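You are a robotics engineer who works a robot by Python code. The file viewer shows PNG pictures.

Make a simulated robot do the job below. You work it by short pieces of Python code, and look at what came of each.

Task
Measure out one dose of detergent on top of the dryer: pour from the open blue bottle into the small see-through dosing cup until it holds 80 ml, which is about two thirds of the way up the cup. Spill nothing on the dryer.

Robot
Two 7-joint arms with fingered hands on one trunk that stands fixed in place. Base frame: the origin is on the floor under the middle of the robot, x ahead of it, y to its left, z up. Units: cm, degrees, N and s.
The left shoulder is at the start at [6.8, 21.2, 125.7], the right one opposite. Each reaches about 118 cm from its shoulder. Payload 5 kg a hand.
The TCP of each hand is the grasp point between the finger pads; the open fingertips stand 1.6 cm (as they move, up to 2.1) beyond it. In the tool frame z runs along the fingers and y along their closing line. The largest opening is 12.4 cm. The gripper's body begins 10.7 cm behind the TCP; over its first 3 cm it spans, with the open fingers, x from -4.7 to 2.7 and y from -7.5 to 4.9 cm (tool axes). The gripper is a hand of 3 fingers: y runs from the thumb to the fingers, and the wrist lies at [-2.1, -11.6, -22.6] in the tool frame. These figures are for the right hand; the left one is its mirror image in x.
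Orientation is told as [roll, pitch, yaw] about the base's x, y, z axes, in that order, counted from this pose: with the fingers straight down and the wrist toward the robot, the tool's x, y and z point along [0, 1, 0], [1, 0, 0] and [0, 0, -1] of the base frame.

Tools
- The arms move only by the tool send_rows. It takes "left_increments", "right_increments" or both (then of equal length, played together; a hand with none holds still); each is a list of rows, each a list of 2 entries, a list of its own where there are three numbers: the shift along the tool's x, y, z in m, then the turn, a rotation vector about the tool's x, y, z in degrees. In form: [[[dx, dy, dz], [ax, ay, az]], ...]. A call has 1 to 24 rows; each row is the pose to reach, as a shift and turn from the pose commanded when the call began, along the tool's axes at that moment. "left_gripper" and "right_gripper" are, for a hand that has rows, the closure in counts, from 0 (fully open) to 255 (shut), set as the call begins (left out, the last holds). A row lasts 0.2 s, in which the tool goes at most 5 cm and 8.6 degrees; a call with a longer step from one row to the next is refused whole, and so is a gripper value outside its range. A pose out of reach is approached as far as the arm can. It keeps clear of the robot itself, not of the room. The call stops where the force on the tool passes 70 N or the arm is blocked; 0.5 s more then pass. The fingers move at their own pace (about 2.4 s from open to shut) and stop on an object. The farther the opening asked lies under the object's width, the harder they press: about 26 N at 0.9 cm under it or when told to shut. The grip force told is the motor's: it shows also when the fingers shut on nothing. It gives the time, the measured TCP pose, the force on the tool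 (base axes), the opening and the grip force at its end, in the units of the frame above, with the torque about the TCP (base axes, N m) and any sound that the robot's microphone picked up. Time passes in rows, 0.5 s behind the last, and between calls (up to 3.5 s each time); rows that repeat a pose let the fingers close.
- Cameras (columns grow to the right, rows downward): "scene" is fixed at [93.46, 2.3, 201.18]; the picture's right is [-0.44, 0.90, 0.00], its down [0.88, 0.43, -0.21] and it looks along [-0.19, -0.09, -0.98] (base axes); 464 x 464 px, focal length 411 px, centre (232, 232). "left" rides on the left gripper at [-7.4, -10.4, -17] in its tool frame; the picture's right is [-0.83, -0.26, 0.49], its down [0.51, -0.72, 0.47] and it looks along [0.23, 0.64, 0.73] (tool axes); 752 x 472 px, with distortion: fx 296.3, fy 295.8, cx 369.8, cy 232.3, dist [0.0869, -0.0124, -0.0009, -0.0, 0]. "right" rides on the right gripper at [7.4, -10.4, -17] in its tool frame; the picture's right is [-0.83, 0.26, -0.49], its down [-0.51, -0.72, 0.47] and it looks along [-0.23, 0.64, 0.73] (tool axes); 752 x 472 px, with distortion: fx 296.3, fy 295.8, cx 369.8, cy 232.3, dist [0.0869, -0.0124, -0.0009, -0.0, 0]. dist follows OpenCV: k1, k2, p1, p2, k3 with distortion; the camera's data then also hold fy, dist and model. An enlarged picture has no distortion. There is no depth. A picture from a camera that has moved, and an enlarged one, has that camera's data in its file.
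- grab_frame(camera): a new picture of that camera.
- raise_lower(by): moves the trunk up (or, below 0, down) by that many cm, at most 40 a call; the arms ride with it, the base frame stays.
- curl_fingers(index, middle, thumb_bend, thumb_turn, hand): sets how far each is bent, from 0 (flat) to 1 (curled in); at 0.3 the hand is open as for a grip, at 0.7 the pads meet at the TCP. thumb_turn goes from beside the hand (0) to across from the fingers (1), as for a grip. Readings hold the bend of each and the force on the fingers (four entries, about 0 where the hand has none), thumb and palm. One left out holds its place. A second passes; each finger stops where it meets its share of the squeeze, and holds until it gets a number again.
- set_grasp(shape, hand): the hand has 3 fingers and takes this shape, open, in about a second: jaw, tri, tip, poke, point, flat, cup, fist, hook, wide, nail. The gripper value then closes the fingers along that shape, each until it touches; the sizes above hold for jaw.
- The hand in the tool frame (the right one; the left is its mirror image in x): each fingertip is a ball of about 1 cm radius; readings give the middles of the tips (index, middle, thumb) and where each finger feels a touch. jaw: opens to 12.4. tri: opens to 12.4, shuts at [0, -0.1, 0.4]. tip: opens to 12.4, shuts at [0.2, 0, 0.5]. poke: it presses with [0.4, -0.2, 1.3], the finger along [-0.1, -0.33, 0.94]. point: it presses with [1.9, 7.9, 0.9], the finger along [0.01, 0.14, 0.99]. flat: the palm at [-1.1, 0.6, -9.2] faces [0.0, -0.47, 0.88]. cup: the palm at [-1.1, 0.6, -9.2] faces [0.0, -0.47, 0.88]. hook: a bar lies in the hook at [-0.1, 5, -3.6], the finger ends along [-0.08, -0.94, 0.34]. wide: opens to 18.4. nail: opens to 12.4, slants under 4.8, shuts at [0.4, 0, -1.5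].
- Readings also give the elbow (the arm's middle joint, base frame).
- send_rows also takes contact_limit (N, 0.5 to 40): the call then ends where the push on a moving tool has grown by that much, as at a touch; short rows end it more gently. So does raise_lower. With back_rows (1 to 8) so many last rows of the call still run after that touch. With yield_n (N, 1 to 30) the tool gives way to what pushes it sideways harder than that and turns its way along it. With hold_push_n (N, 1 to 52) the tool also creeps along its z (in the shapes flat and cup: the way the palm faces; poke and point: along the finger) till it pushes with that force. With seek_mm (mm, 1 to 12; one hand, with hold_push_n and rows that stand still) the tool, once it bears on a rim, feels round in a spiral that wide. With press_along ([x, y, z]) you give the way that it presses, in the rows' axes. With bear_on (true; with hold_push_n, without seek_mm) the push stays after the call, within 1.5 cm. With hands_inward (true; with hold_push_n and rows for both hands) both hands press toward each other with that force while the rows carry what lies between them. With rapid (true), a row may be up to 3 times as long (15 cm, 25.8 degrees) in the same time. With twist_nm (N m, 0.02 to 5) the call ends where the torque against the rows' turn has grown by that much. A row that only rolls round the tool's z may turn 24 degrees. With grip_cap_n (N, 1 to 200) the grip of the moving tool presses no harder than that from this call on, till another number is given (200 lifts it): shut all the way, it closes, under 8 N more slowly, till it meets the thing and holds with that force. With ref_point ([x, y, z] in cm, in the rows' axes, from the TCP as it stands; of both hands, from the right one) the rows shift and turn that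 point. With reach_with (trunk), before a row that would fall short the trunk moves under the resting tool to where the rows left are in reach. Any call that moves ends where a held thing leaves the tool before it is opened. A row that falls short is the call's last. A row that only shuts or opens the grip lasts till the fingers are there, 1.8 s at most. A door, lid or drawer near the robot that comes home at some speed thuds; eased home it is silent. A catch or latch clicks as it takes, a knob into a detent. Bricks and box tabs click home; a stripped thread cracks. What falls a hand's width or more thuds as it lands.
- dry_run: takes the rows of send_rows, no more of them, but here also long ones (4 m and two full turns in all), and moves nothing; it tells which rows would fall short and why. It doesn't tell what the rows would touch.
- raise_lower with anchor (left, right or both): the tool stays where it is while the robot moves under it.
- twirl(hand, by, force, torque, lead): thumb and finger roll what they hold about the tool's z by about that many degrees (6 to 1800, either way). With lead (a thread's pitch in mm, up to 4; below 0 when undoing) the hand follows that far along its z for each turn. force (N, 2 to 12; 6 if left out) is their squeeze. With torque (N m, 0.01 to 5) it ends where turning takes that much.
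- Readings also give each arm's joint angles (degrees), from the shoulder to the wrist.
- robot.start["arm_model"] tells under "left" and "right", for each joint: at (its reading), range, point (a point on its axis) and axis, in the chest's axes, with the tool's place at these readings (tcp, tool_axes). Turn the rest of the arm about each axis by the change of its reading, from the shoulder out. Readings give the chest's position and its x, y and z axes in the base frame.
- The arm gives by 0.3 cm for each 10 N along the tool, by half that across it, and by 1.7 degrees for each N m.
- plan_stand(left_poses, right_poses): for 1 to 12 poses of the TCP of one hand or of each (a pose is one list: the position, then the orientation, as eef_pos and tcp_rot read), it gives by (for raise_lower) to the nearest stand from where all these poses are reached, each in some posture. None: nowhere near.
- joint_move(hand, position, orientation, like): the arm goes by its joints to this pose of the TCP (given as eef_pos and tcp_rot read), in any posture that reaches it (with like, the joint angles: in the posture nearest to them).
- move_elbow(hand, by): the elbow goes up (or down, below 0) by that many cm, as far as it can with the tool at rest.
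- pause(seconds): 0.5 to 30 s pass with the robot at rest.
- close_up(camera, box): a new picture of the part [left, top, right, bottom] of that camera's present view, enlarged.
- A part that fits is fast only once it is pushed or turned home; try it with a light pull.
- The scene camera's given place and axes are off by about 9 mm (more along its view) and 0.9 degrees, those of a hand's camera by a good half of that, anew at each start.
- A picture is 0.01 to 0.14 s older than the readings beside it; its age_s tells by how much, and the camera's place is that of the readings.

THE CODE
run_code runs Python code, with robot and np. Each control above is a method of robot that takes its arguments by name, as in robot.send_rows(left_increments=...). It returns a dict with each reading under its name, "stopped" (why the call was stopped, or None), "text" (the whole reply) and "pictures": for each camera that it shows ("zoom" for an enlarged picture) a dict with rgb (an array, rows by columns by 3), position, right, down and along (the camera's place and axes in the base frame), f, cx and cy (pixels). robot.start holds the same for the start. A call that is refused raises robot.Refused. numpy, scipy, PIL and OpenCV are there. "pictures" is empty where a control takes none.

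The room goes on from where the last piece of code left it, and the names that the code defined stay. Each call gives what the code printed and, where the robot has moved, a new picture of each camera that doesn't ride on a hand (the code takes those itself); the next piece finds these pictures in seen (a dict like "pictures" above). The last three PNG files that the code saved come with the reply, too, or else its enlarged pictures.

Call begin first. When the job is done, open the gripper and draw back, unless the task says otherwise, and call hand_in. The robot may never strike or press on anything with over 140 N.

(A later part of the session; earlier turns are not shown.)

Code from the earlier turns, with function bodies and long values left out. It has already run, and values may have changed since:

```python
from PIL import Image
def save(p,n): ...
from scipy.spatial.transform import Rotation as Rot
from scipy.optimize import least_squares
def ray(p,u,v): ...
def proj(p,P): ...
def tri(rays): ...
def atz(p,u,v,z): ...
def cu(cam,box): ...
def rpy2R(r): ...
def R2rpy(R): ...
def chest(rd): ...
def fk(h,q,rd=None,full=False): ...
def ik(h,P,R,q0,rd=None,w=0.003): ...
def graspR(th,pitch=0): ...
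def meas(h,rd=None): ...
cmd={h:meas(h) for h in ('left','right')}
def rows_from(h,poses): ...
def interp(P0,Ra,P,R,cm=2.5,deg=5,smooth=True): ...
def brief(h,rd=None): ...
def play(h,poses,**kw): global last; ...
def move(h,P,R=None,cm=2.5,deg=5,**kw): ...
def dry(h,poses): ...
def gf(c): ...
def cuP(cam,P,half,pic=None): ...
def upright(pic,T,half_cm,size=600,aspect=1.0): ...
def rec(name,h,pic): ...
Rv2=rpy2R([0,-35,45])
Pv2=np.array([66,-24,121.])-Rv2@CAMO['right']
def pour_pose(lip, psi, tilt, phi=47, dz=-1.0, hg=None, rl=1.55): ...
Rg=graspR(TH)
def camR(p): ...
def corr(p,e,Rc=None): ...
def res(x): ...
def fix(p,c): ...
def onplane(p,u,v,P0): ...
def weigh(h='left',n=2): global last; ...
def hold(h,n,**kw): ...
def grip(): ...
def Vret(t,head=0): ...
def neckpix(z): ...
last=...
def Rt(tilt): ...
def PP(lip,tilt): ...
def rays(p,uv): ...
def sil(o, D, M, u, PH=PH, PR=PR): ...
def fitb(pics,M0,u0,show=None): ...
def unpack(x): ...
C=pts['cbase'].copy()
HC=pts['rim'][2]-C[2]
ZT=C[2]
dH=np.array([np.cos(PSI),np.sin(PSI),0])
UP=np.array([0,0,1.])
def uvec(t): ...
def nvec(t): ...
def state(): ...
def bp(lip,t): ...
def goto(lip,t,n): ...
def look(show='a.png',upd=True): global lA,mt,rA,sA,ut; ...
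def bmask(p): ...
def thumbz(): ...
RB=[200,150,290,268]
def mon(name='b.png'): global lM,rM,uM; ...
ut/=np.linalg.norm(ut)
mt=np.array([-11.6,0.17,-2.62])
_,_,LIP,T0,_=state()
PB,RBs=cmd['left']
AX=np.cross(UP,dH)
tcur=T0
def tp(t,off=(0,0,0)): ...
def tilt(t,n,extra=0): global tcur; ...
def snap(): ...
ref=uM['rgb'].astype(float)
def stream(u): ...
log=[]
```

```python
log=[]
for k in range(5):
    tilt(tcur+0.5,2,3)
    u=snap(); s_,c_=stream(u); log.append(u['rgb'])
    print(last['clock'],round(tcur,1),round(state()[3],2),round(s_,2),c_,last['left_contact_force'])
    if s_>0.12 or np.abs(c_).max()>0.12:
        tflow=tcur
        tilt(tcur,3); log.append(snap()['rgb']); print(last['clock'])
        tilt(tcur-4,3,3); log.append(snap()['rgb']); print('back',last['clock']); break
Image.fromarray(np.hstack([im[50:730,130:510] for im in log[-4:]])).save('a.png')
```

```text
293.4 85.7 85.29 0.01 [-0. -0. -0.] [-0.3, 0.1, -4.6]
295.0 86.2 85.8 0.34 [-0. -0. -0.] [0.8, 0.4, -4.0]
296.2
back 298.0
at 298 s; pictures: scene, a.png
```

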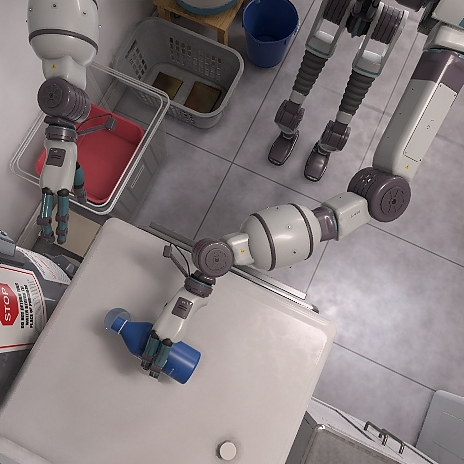

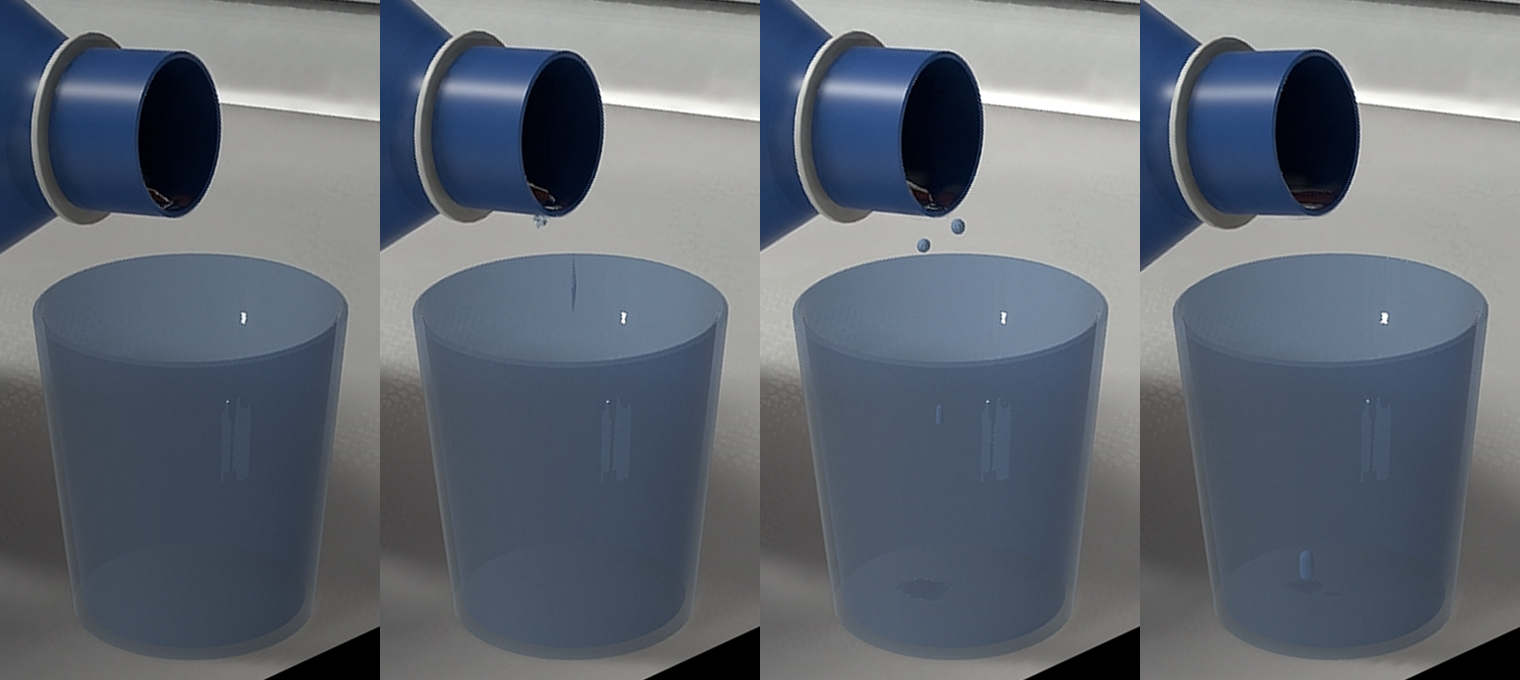

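```python
LIP=LIP+np.array([0,-0.25,-0.2]); PB=PB+np.array([0,-0.25,-0.2])
log=[]
tilt(85.5,5)
tilt(87.7,4)
for k in range(4):
    u=snap(); log.append(u['rgb']); print(last['clock'],round(tcur,1),round(state()[3],2),last['left_contact_force'])
    if k<3: tilt(tcur,3)
tilt(82,4,3); print('back',last['clock'])
Image.fromarray(np.hstack([im[50:730,130:510] for im in log[-4:]])).save('a.png')
last=robot.pause(seconds=3); print(last['left_mean force'])
mon()
```

```text
302.8 87.7 87.41 [-1.5, 0.2, -4.2]
304.0 87.7 87.41 [1.1, -0.9, -2.7]
305.2 87.7 87.41 [0.1, 0.4, -2.9]
305.9 87.7 87.41 [-0.1, -0.5, -2.9]
back 307.4
[-0.03, -0.16, -3.82]
at 311 s; pictures: scene, a.png, b.png
```

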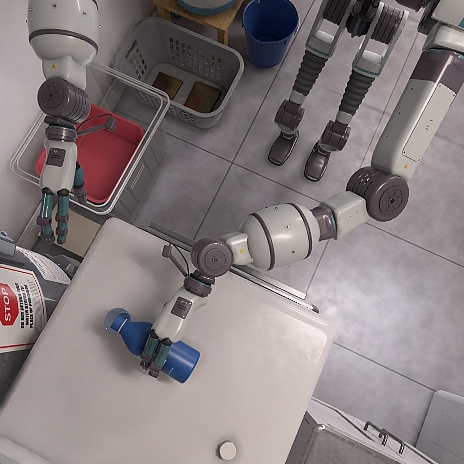

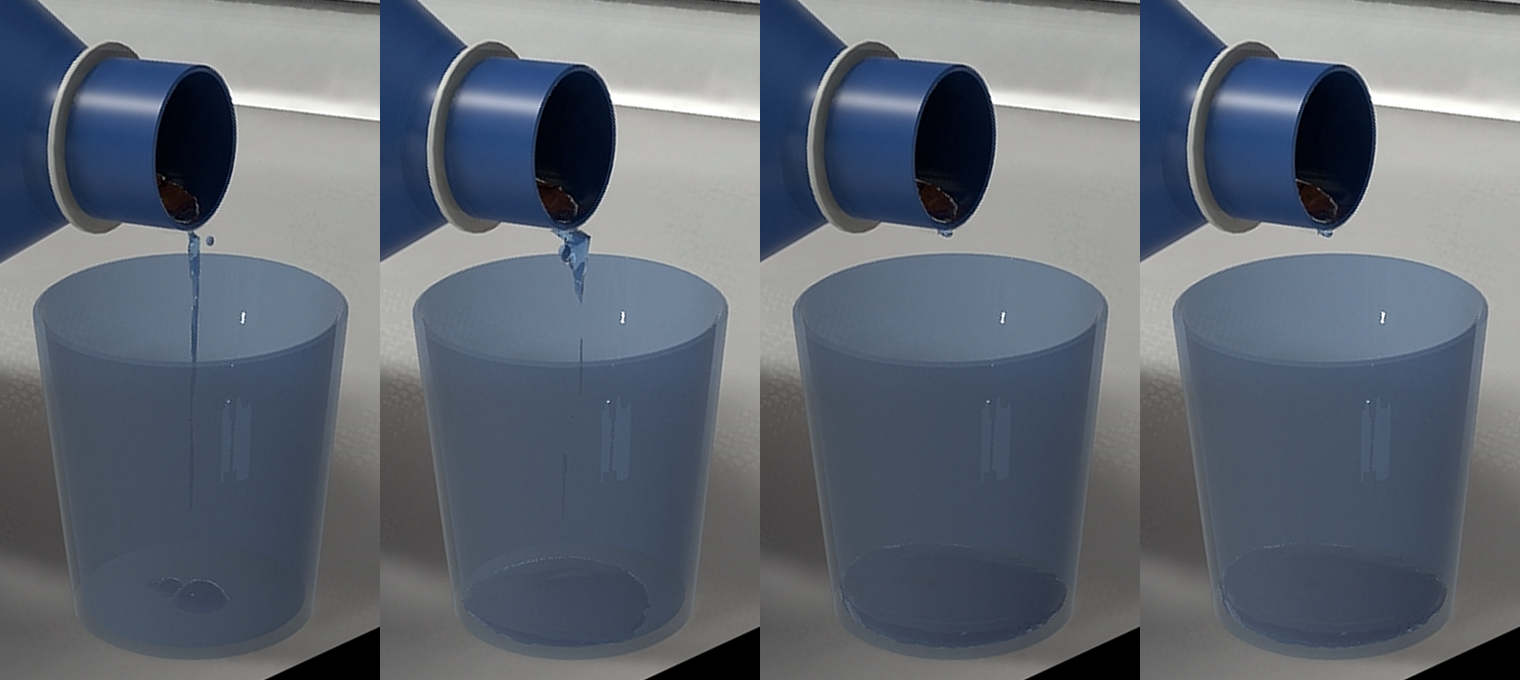

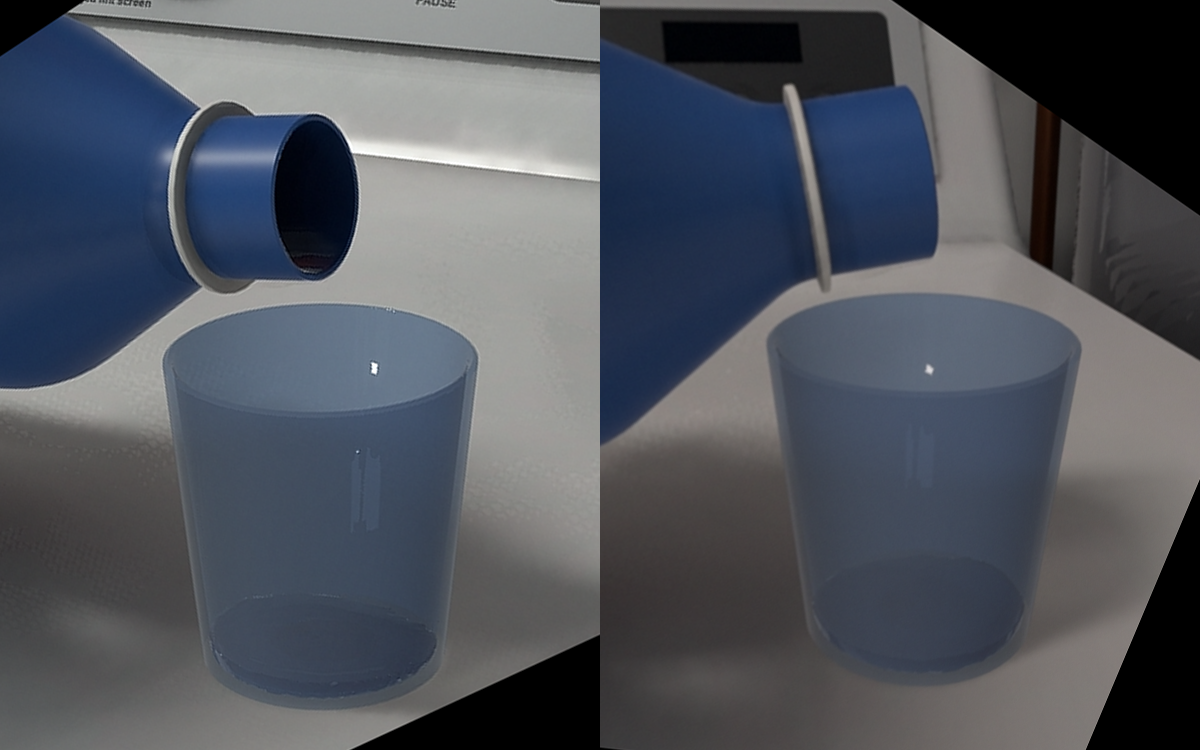

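```python
def pour(t,k,back=83,pre=None,n=3):
    global last,log
    log=[]
    pre=pre or t-2.5
    tilt(pre,4); tilt(t,4); t0=last['clock']
    for i in range(k):
        u=snap(); log.append(u['rgb']); print(round(last['clock']-t0,1),round(tcur,1),round(state()[3],2),last['left_contact_force'])
        if i<k-1: tilt(tcur,n)
    tilt(back,4,3); print('back',round(last['clock']-t0,1))
    idx=np.linspace(0,k-1,min(k,4)).round().astype(int)
    Image.fromarray(np.hstack([log[i][50:730,130:510] for i in idx])).save('a.png')
    last=robot.pause(seconds=3); print(last['left_mean force'])
    mon()
pour(89.3,4)
```

```text
0.0 89.3 88.96 [0.1, 0.3, -3.5]
1.2 89.3 88.96 [0.6, -0.3, -3.5]
2.4 89.3 88.96 [-0.1, 0.5, -4.1]
3.5 89.3 88.96 [-0.3, -0.5, -2.8]
back 5.7
[0.11, -0.12, -3.69]
at 323 s; pictures: scene, a.png, b.png
```

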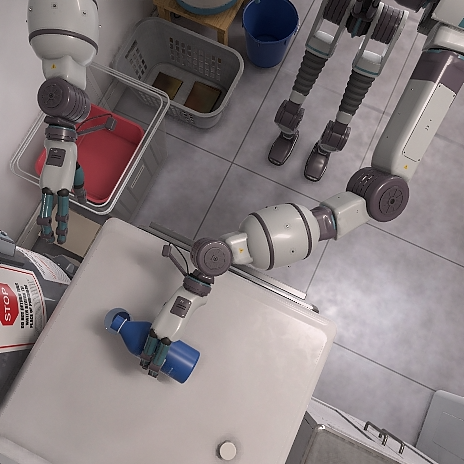

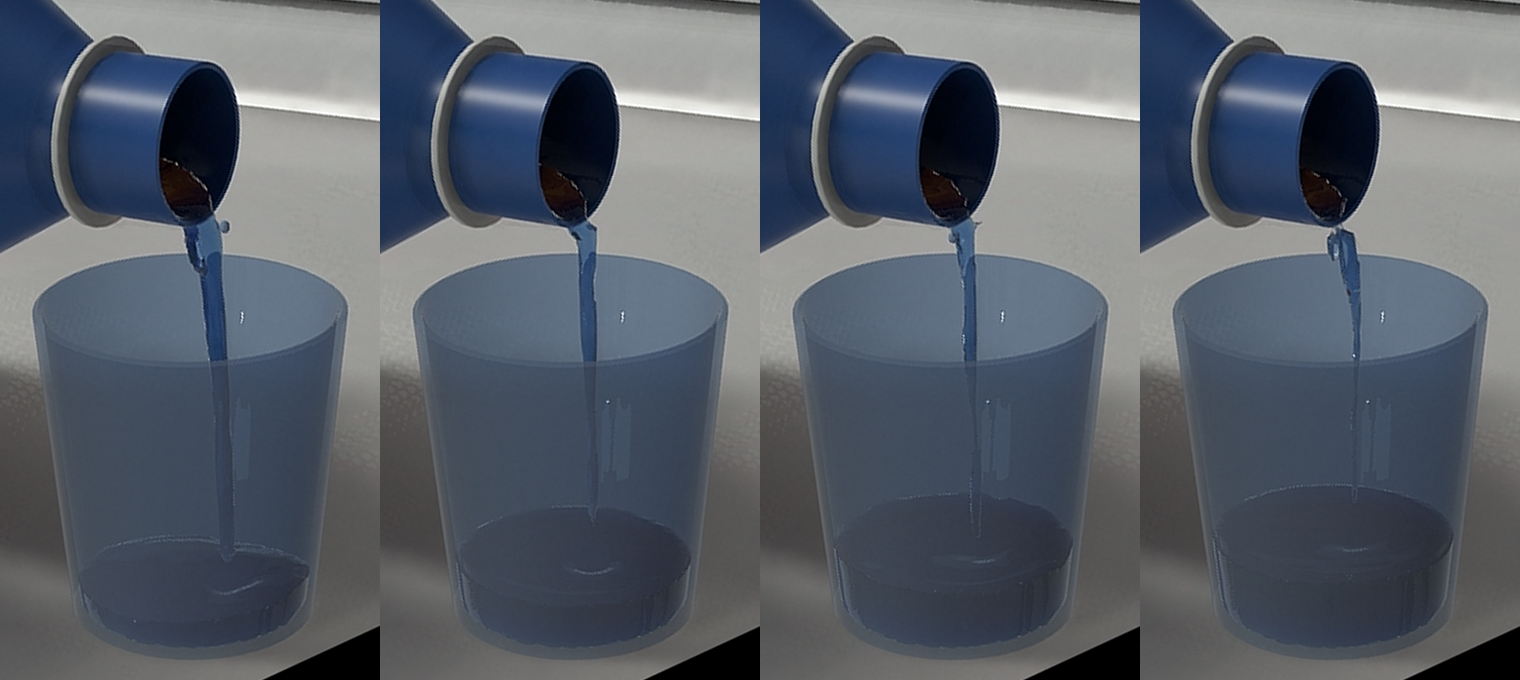

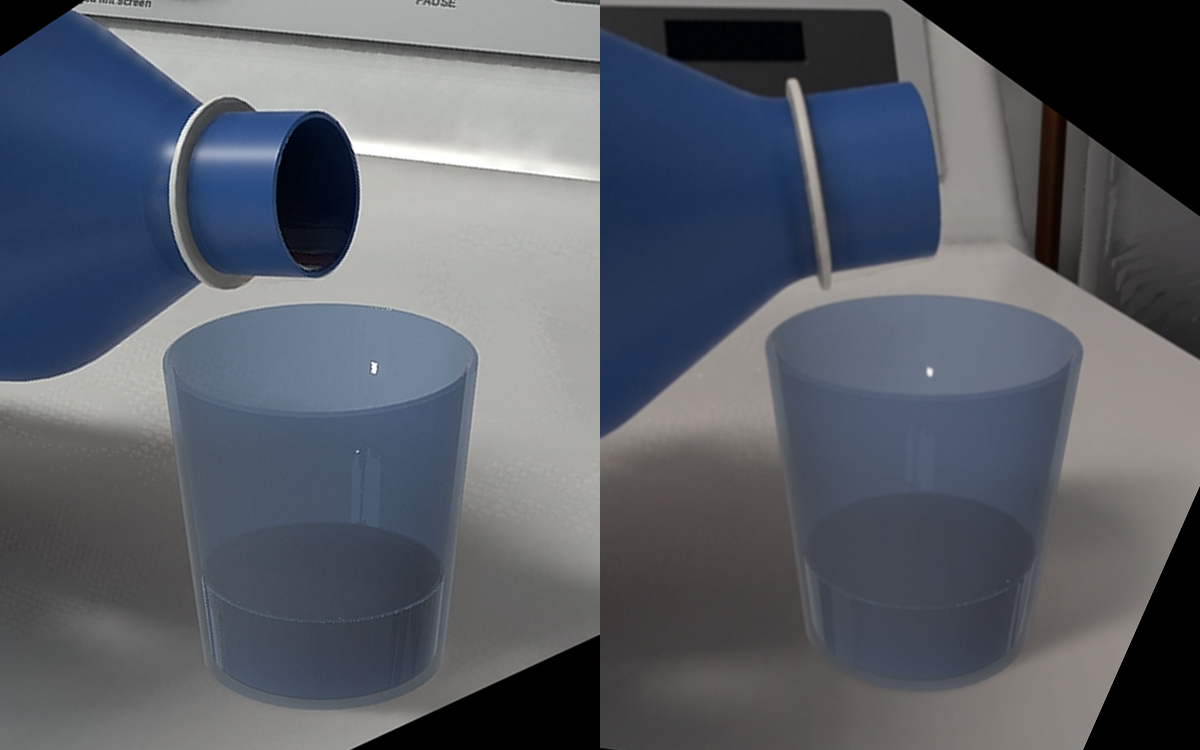

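```python
an=np.linspace(0,2*np.pi,721)
def ext(p,c,h,r):
    q=proj(p,np.array(c)+np.c_[r*np.cos(an),r*np.sin(an),h+0*an]); return np.array([q[:,0].min(),q[:,0].max(),q[:,1].min(),q[:,1].max()])
vd=C-uM['position']; vd[2]=0; vd/=np.linalg.norm(vd); vs=np.cross(vd,UP)
def f(x):
    c=C+vs*x[0]+UP*x[1]
    return np.r_[ext(uM,c,x[2],x[3])-[163,479,304,415],(ext(uM,c,0,x[4])-[204,445,0,710])[[0,1,3]],ext(uM,c,x[5],x[6])-[202,444,522,622]]
s=least_squares(f,[0,0,6.3,3.13,2.54,1.7,2.5]); print(s.x.round(3),s.fun.round(1))
Cv=C+vs*s.x[0]+UP*s.x[1]; Hc,RT,RBs_=s.x[2:5]
z=cu('right',[205,190,275,265]); u=upright(fix(z,'right'),Cv+[0,0,3.2],4.4,size=1100,aspect=0.85)
im=u['rgb'].astype(float); im=np.clip((im-35)*2.0,0,255).astype(np.uint8); Image.fromarray(im).save('a.png'); uH=u
```

```text
[ 0.015 -0.054  6.53   3.146  2.507  1.893  2.476] [ 1.5  3.5  3.3 -2.8 -2.2 -2.2 -0.  -0.1 -0.7 -0.8  0.7]
at 323 s; pictures: a.png
```

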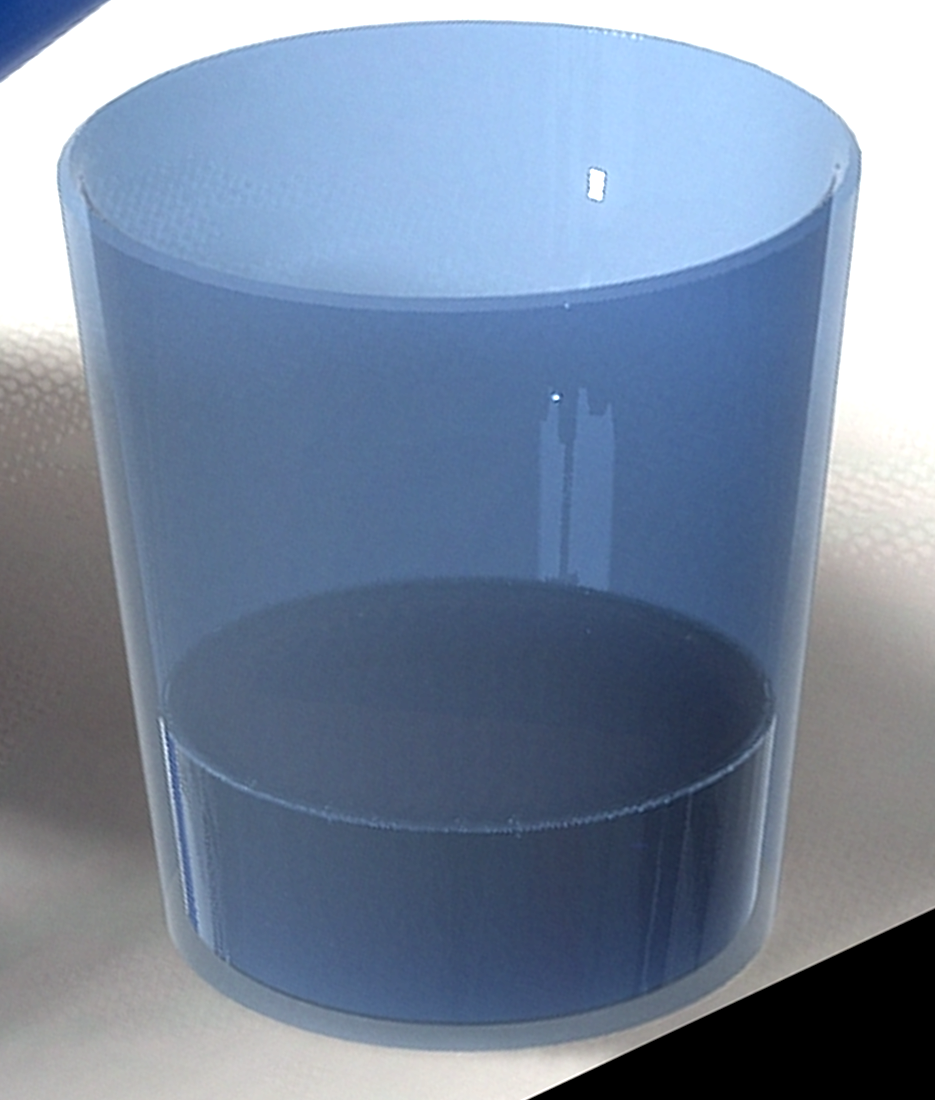

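```python
def f(x):
    c=C+vs*x[0]+UP*x[1]; e=lambda h,r:ext(uH,c+vs*x[9]*h,h,r)
    return np.r_[e(x[2],x[3])-[57,861,21,306],(e(0,x[4])-[168,776,0,1051])[[0,1,3]],e(x[5],x[6])-[162,776,577,830],(e(x[7],x[8])-[188,754,0,1024])[[0,1,3]]]
s=least_squares(f,[0,0,6.3,3.13,2.54,1.7,2.5,0.2,2.3,0]); print(s.x.round(3),s.fun.round(1)); xc=s.x.copy()
def rin(h): return xc[8]+(xc[3]-0.16-xc[8])*(h-xc[7])/(xc[2]-xc[7])
def vol(h): r0_,r1_=rin(xc[7]),rin(h); return np.pi/3*(h-xc[7])*(r0_**2+r0_*r1_+r1_**2)
def lev(far,near):
    c=C+vs*xc[0]+UP*xc[1]
    s=least_squares(lambda x:ext(uH,c,x[0],x[1])[2:]-[far,near],[3,2.6]); return s.x.round(3),round(vol(s.x[0]),1),round(s.x[0]/xc[2],3)
print(lev(577,830),vol(xc[2]),rin(xc[5]))
for h in (3.6,3.8,4.0,4.1,4.2,4.3,4.4): print(h,round(vol(h),1),round(h/xc[2],3),ext(uH,C+vs*xc[0]+UP*xc[1],h,rin(h))[2:].round())
def hi(name='c.png'):
    z=cu('right',[205,190,275,265]); u=upright(fix(z,'right'),Cv+[0,0,3.2],4.4,size=1100,aspect=0.85)
    im=np.clip((u['rgb'].astype(float)-35)*2.0,0,255).astype(np.uint8); Image.fromarray(im).save(name); return u
pour(91.0,5,back=84.5,pre=88.5); u_=hi()
```

```text
[ 0.051 -0.043  6.525  3.137  2.497  1.895  2.475  0.145  2.322 -0.015] [-2.7  3.   9.3 -8.1 -0.1 -0.1  0.   0.1 -1.4 -1.9  1.8  0.6  0.6 -0. ]
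(array([1.892, 2.439]), np.float64(31.9), np.float64(0.29)) 141.41833246424844 2.5017315922952927
3.6 67.9 0.552 [380. 640.]
3.8 72.5 0.582 [356. 617.]
4.0 77.1 0.613 [333. 594.]
4.1 79.4 0.628 [322. 582.]
4.2 81.7 0.644 [310. 570.]
4.3 84.1 0.659 [299. 558.]
4.4 86.5 0.674 [287. 547.]
0.0 91.0 90.84 [-0.8, 0.2, -2.6]
1.1 91.0 90.77 [0.0, 0.2, -3.4]
2.2 91.0 90.77 [0.8, -0.2, -3.9]
3.3 91.0 90.77 [-0.3, -1.0, -3.9]
4.0 91.0 90.77 [0.5, 0.6, -2.6]
back 5.5
[0.03, 0.05, -3.31]
at 335 s; pictures: scene, a.png, b.png, c.png
```

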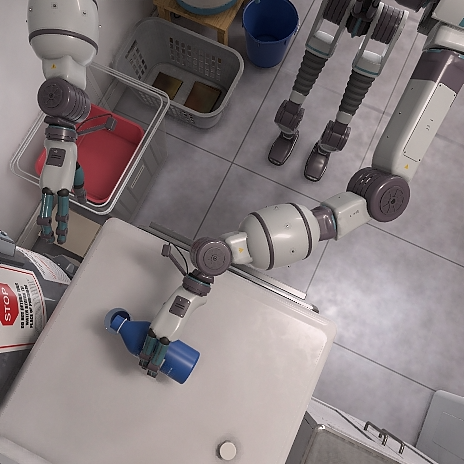

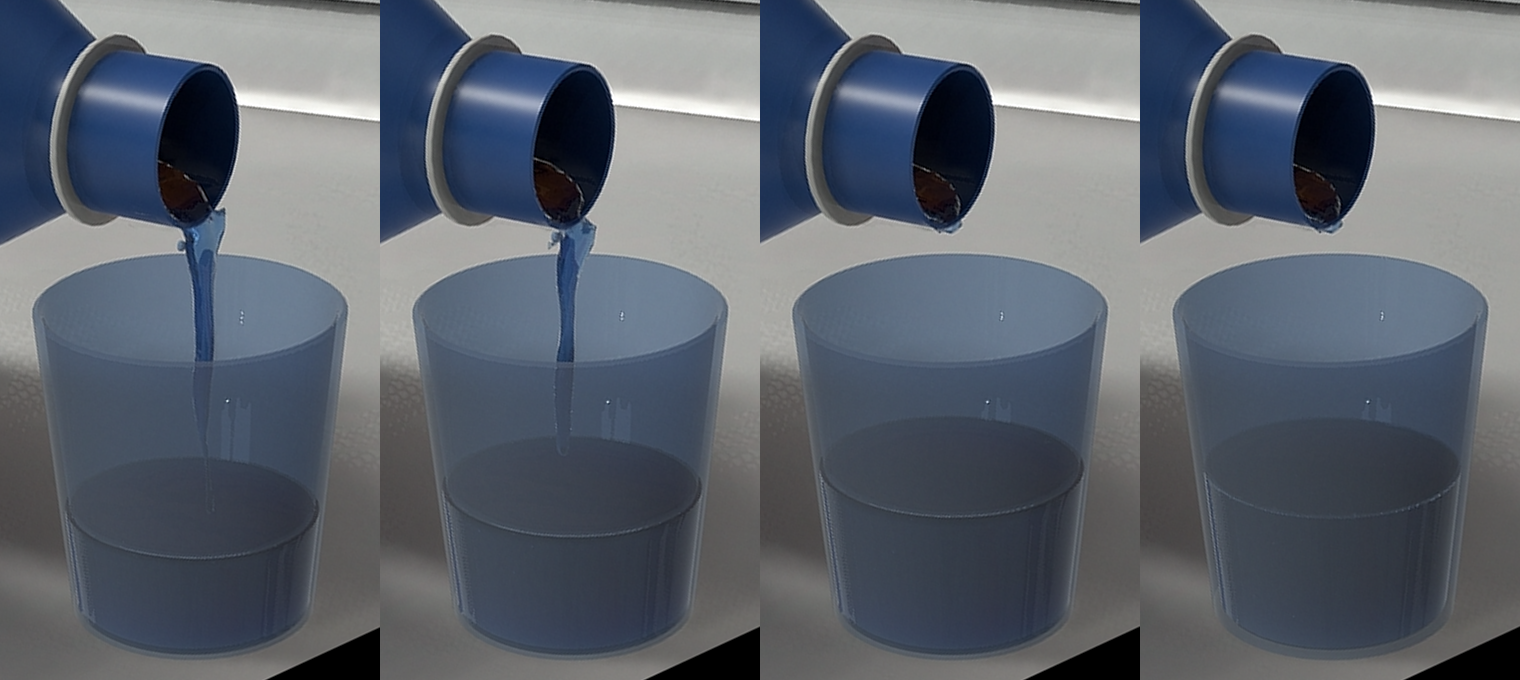

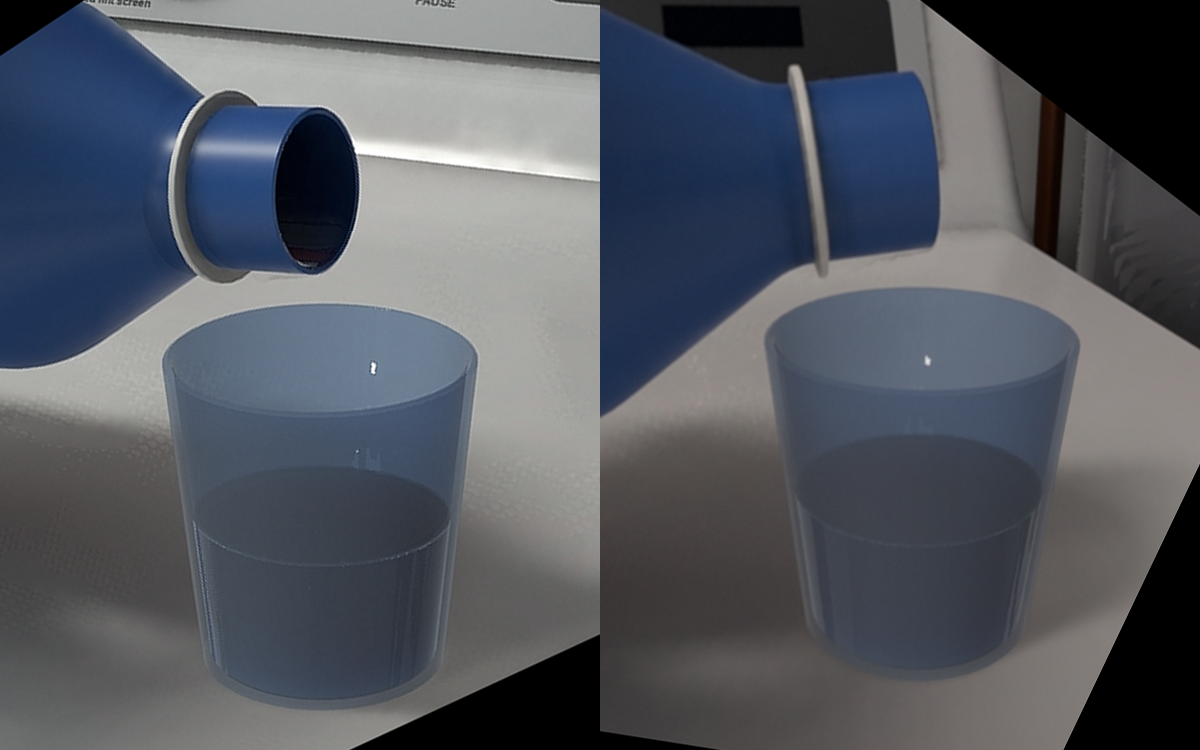

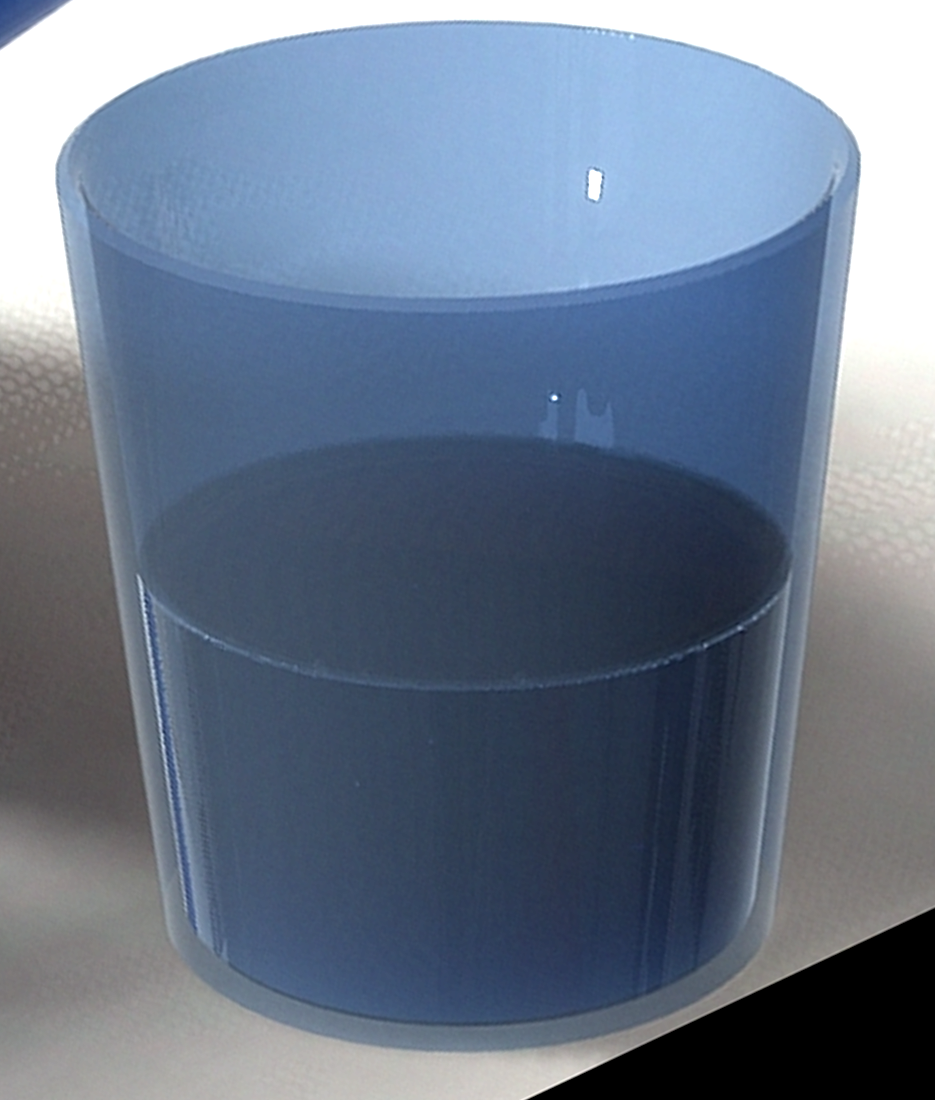

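```python
print(lev(434,688))
n0=neckpix(cu('left',[400,110,600,290]))
F2=weigh(n=2); grip()
zm=cu('left',[400,110,600,290]); print(n0,neckpix(zm))
print('lost g',(3.885+F2[2])/9.81*1000)
mon()
```

```text
(array([3.151, 2.565]), np.float64(58.0), np.float64(0.483))
weigh [[-0.01, -0.02, -3.38], [0.06, -0.01, -3.31]] mean [ 0.025 -0.015 -3.345]
ff [14.7, 8.8, 0.0, 0.1, 28.1, 0.0] tips [[-0.81, 4.1, 0.53], [1.46, 4.4, 0.56], [0.05, -4.46, 0.42]] touch [[-0.79, 3.73, -0.22], [1.55, 3.67, 0.17], [-0.01, -3.85, 0.15]] mean [0.06, -0.01, -3.31]
[([420.5, 152.0], 19751), ([192.2, 306.2], 94681), ([622.3, 336.4], 11895)] [([420.4, 150.9], 19507), ([204.6, 301.1], 85798), ([622.8, 334.4], 5996)]
lost g 55.04587155963303
at 395 s; pictures: scene, b.png
```

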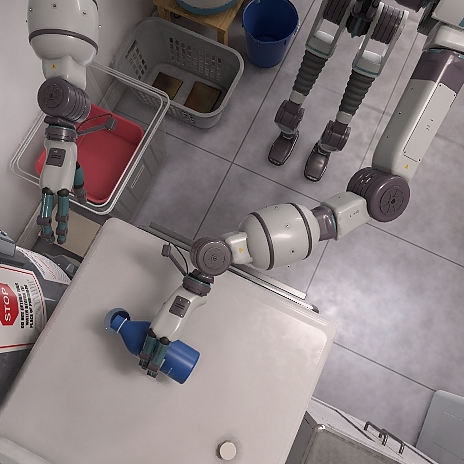

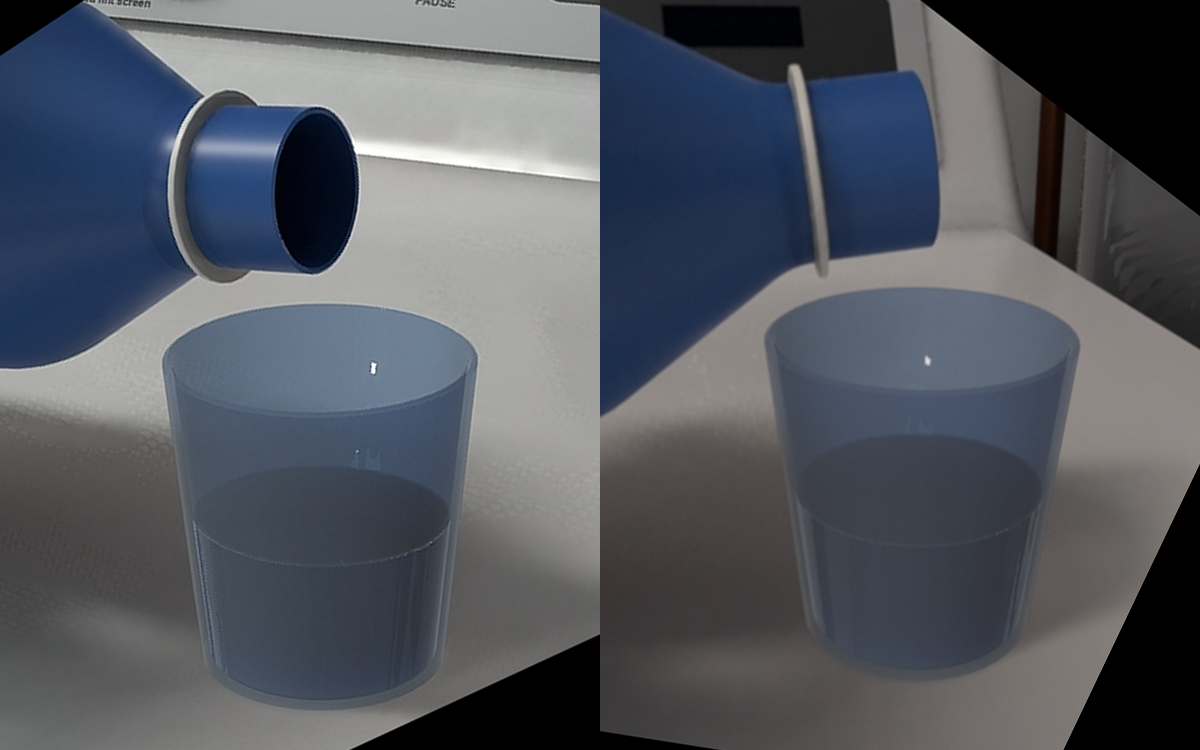

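```python
pour(92.2,5,back=86,pre=90.2); u_=hi()
```

```text
0.0 92.2 91.9 [-0.1, 0.4, -3.5]
1.2 92.2 91.9 [0.3, 0.6, -2.7]
2.3 92.2 91.9 [0.6, 0.2, -3.5]
3.4 92.2 91.9 [0.0, -0.1, -2.6]
4.5 92.2 91.9 [-0.5, -0.9, -3.8]
back 6.0
[-0.19, -0.02, -2.83]
at 407 s; pictures: scene, a.png, b.png, c.png
```

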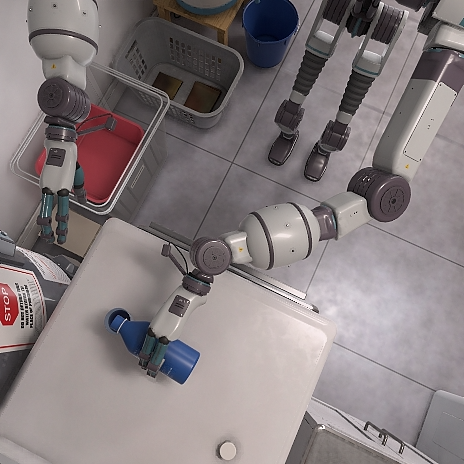

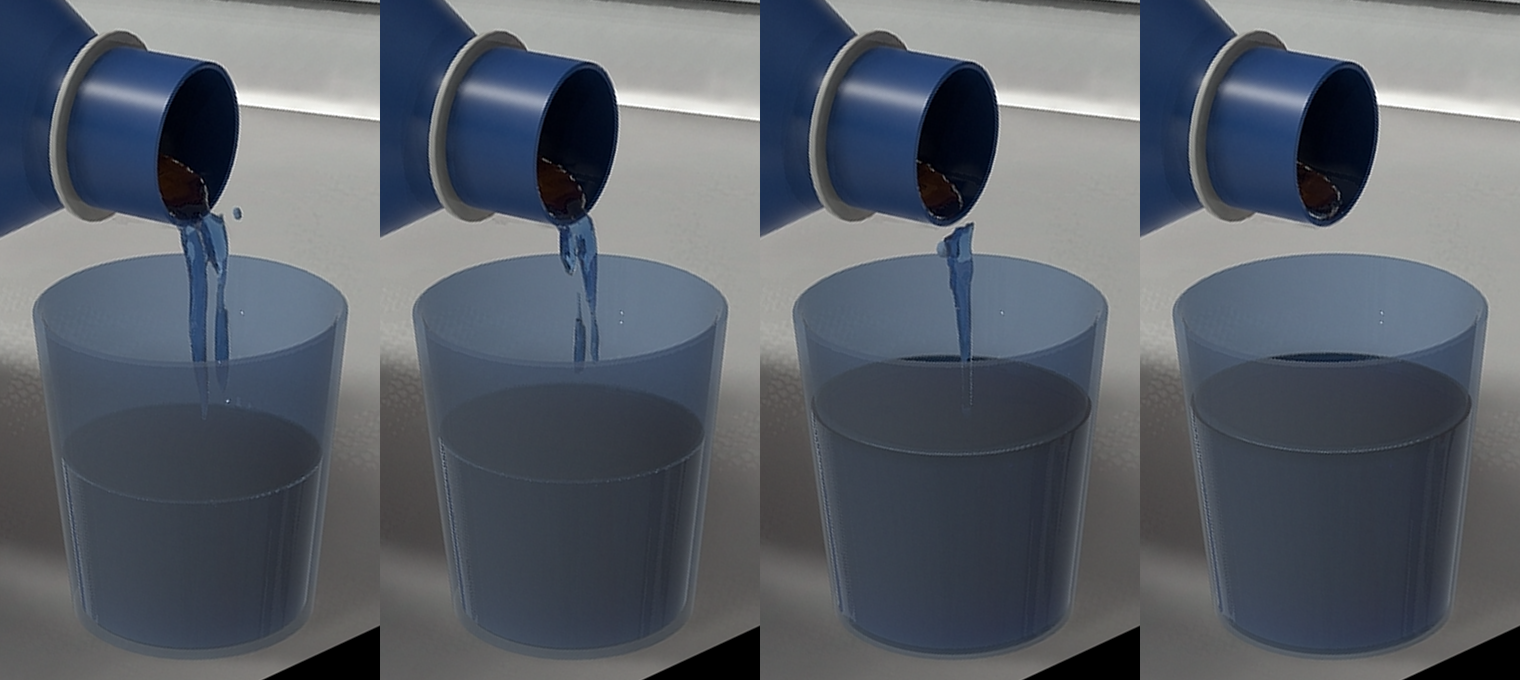

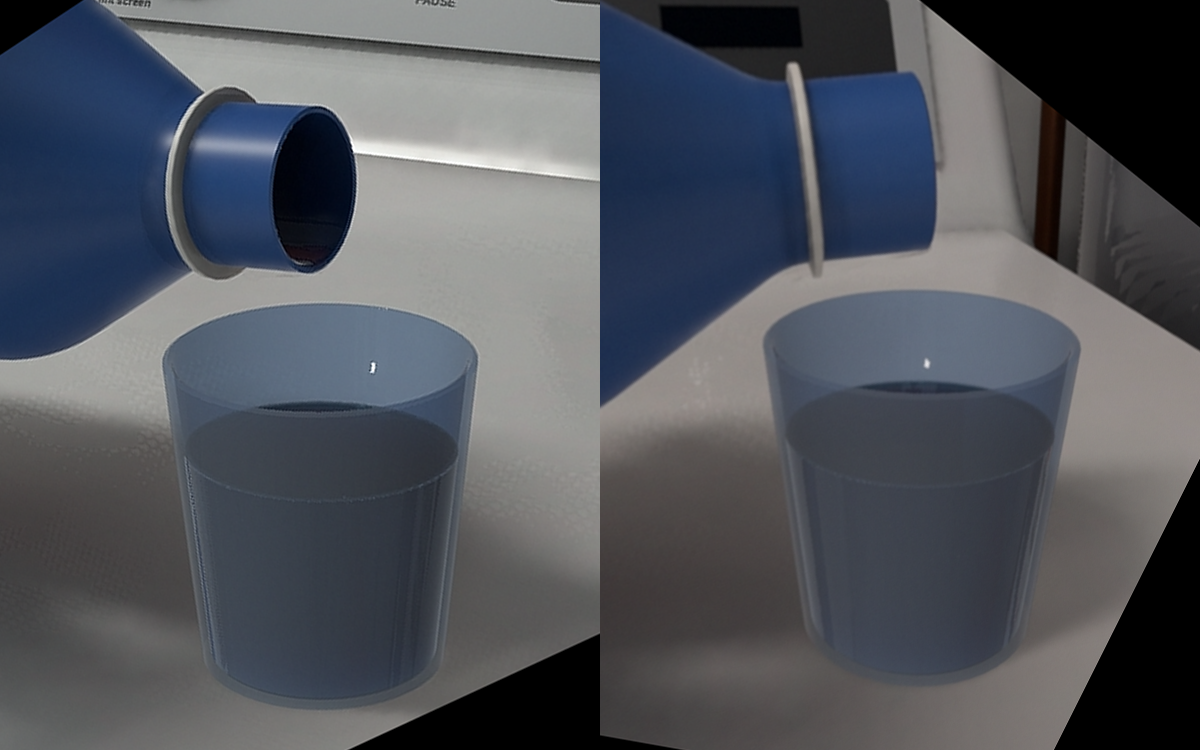

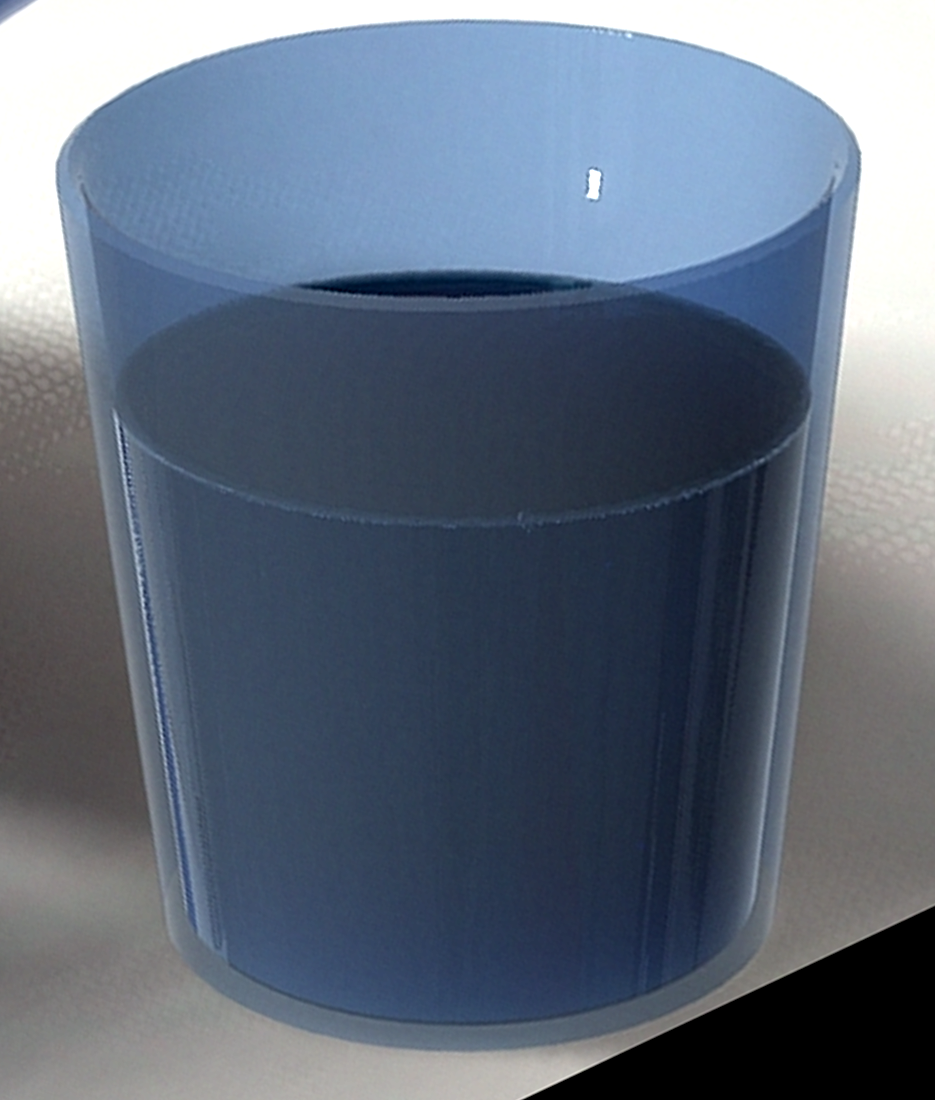

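```python
print(lev(269,525))
tilt(83,4,2)
F3=weigh(n=8); grip()
print('lost g',(3.877+F3[2])/9.81*1000)
zm=cu('left',[400,110,600,290]); print(neckpix(zm))
u_=hi()
```

```text
(array([4.567, 2.738]), np.float64(90.5), np.float64(0.7))
weigh [[-0.03, 0.01, -3.01], [0.02, 0.0, -3.07], [-0.03, -0.02, -3.01], [0.01, 0.03, -3.01], [0.0, 0.03, -3.02], [-0.03, 0.01, -3.04], [0.0, -0.02, -3.0], [0.01, -0.08, -3.03]] mean [-0.006 -0.005 -3.024]
ff [14.6, 8.8, 0.0, 0.0, 27.6, 0.0] tips [[-0.81, 4.1, 0.53], [1.46, 4.4, 0.56], [0.05, -4.46, 0.42]] touch [[-0.79, 3.68, -0.2], [1.66, 3.75, 0.15], [0.05, -3.79, 0.18]] mean [0.01, -0.08, -3.03]
lost g 86.97757390417937
[([418.6, 148.9], 19639), ([204.9, 300.0], 85336)]
at 651 s; pictures: scene, c.png
```

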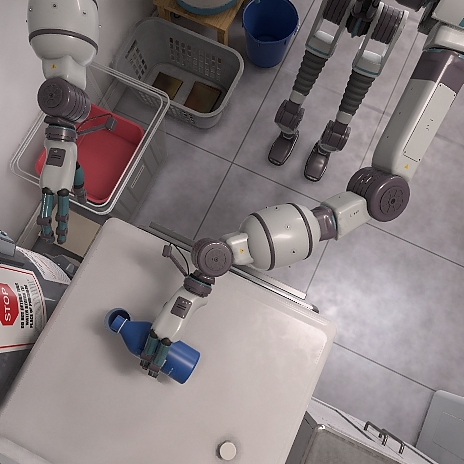

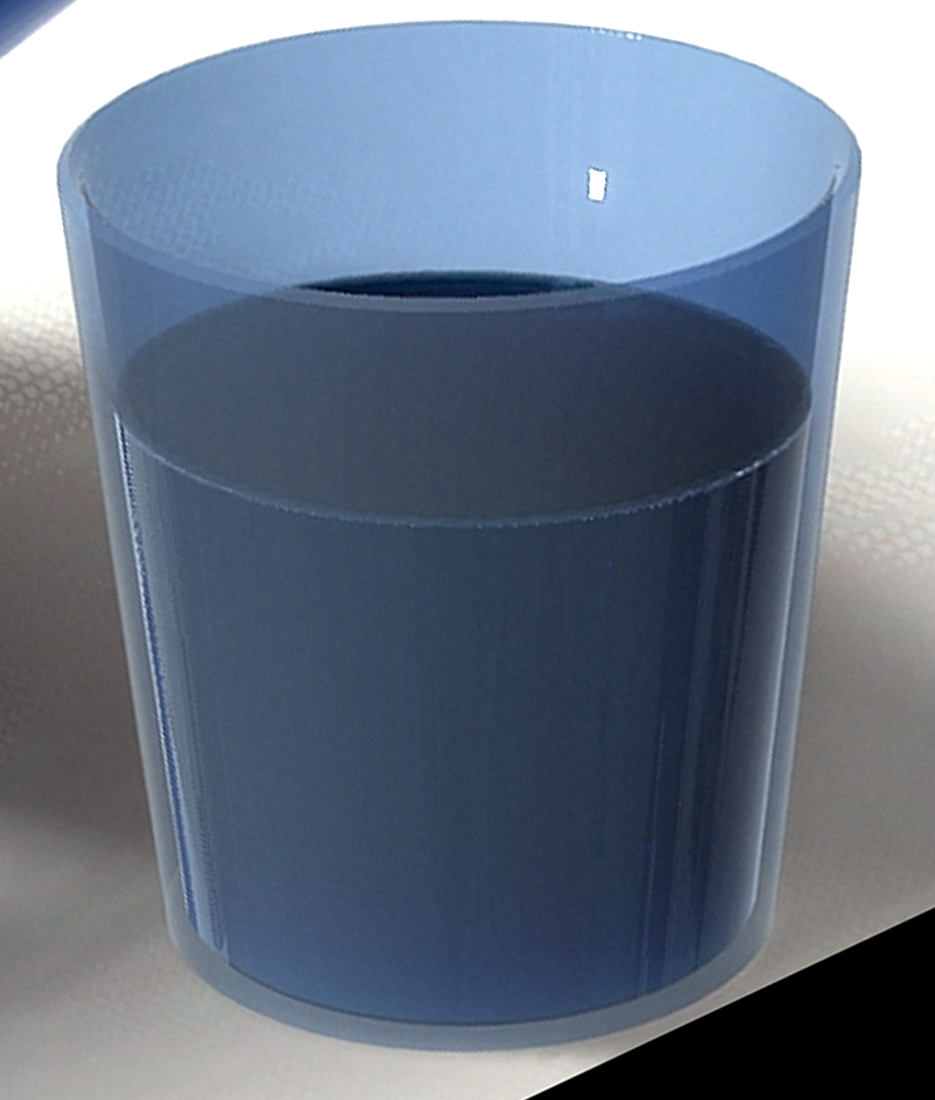

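```python
ps=goto([C[0],C[1]+0.2,C[2]+HC+6.5],72,10); play('left',ps+[ps[-1]]*5)
ps=goto([C[0],C[1]+0.5,C[2]+HC+13.5],55,10); play('left',ps); print(state())
def uprightR(R):
    u=R@ut; ax=np.cross(u,UP); s_=np.linalg.norm(ax)
    return Rot.from_rotvec(ax/s_*np.arcsin(s_)).as_matrix()@R
Bp=np.array([94.3,9.35,ZT])
Ru=uprightR(Rg); Pu=Bp+UP*(20.42+4.5)-Ru@mt; print(Pu,R2rpy(Ru))
cmd['left']=meas('left')
path=interp(*cmd['left'],Pu,Ru,cm=1.5,deg=3.8)
cl=[]
for P,R in path:
    u=R@ut; M=P+R@mt; cl.append((M-20.42*u)[2]-4*np.sqrt(max(0,1-u[2]**2))-ZT)
print(len(path),np.round(cl,1))
t=dry('left',path); print(t)
if min(cl)>2 and t.startswith('every row'):
    play('left',path); brief('left'); grip()
    move('right',Pv2,Rv2); brief('right')
    sA=cu('scene',[200,280,320,400]); rA=cu('right',[170,90,370,290]); lA=cu('left',[180,90,600,420])
    Pl,Rl=meas('left')
    Mf,uf,e,n=fitb([('scene',sA),('right',rA),('left',lA)],Pl+Rl@mt,Rl@ut,'a.png'); print(Mf,uf,e,n,'tilt',np.degrees(np.arccos(uf[2])))
    print(Rl.T@(Mf-Pl),Rl.T@uf)
    save(upright(fix(rA,'right'),Bp+[0,0,14],14,size=800),'b.png')
```

```text
(array([105.00548421, -19.76501492, 116.79321177]), array([-0.07193006, -0.814921  ,  0.57509115]), array([104.92963734, -20.62431079, 115.56607776]), np.float64(54.89398397400564), np.float64(5.831970894474864))
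[ 94.84033548   8.31430166 109.09862728] [-82.70443985   0.68745003  43.04382679]
23 [5.7 5.7 5.5 5.4 5.2 5.  4.8 4.6 4.4 4.3 4.2 4.1 4.  4.  4.  4.1 4.1 4.2
 4.3 4.4 4.4 4.5 4.5]
every row is in reach
left fingertips at the last pose, as now bent (base frame): [[98.1, 10.6, 110.0], [98.0, 10.9, 107.6], [91.7, 4.8, 109.3]]
left t 664.7 P [94.71, 8.11, 109.33] rot [-82.5, 0.6, 43.4] F [0.4, -0.2, -2.8] T [-0.01, 0.01, 0.01] open 6.26 gf 25.6 q [59.6, 16.0, -21.7, 97.7, 2.9, -42.5, 108.6] el [35.39, 32.94, 89.56] stopped None
ff [15.1, 9.1, 0.1, 0.1, 26.5, 0.0] tips [[-0.83, 4.04, 0.43], [1.61, 4.33, 0.48], [0.05, -4.46, 0.42]] touch [[-0.84, 3.66, -0.27], [1.66, 3.72, 0.13], [0.03, -3.77, 0.06]] mean None
right t 668.2 P [84.19, -16.05, 112.98] rot [0.0, -34.9, 45.0] F [0.7, 1.4, 0.1] T [0.0, 0.0, -0.02] open 12.4 gf 0.0 q [-35.7, 127.2, 49.5, 100.9, 26.0, 5.1, 76.5] el [35.42, -57.76, 138.88] stopped None
[ 94.07288872   9.53758633 121.32022635] [-0.0072772   0.01756697  0.99981921] 0.036019911519924355 [29, 126, 191] tilt 1.0895236485224284
[-11.71694958   0.39864657  -3.05187971] [-0.98896304 -0.00368765 -0.14811653]
at 668 s; pictures: scene, a.png, b.png
```

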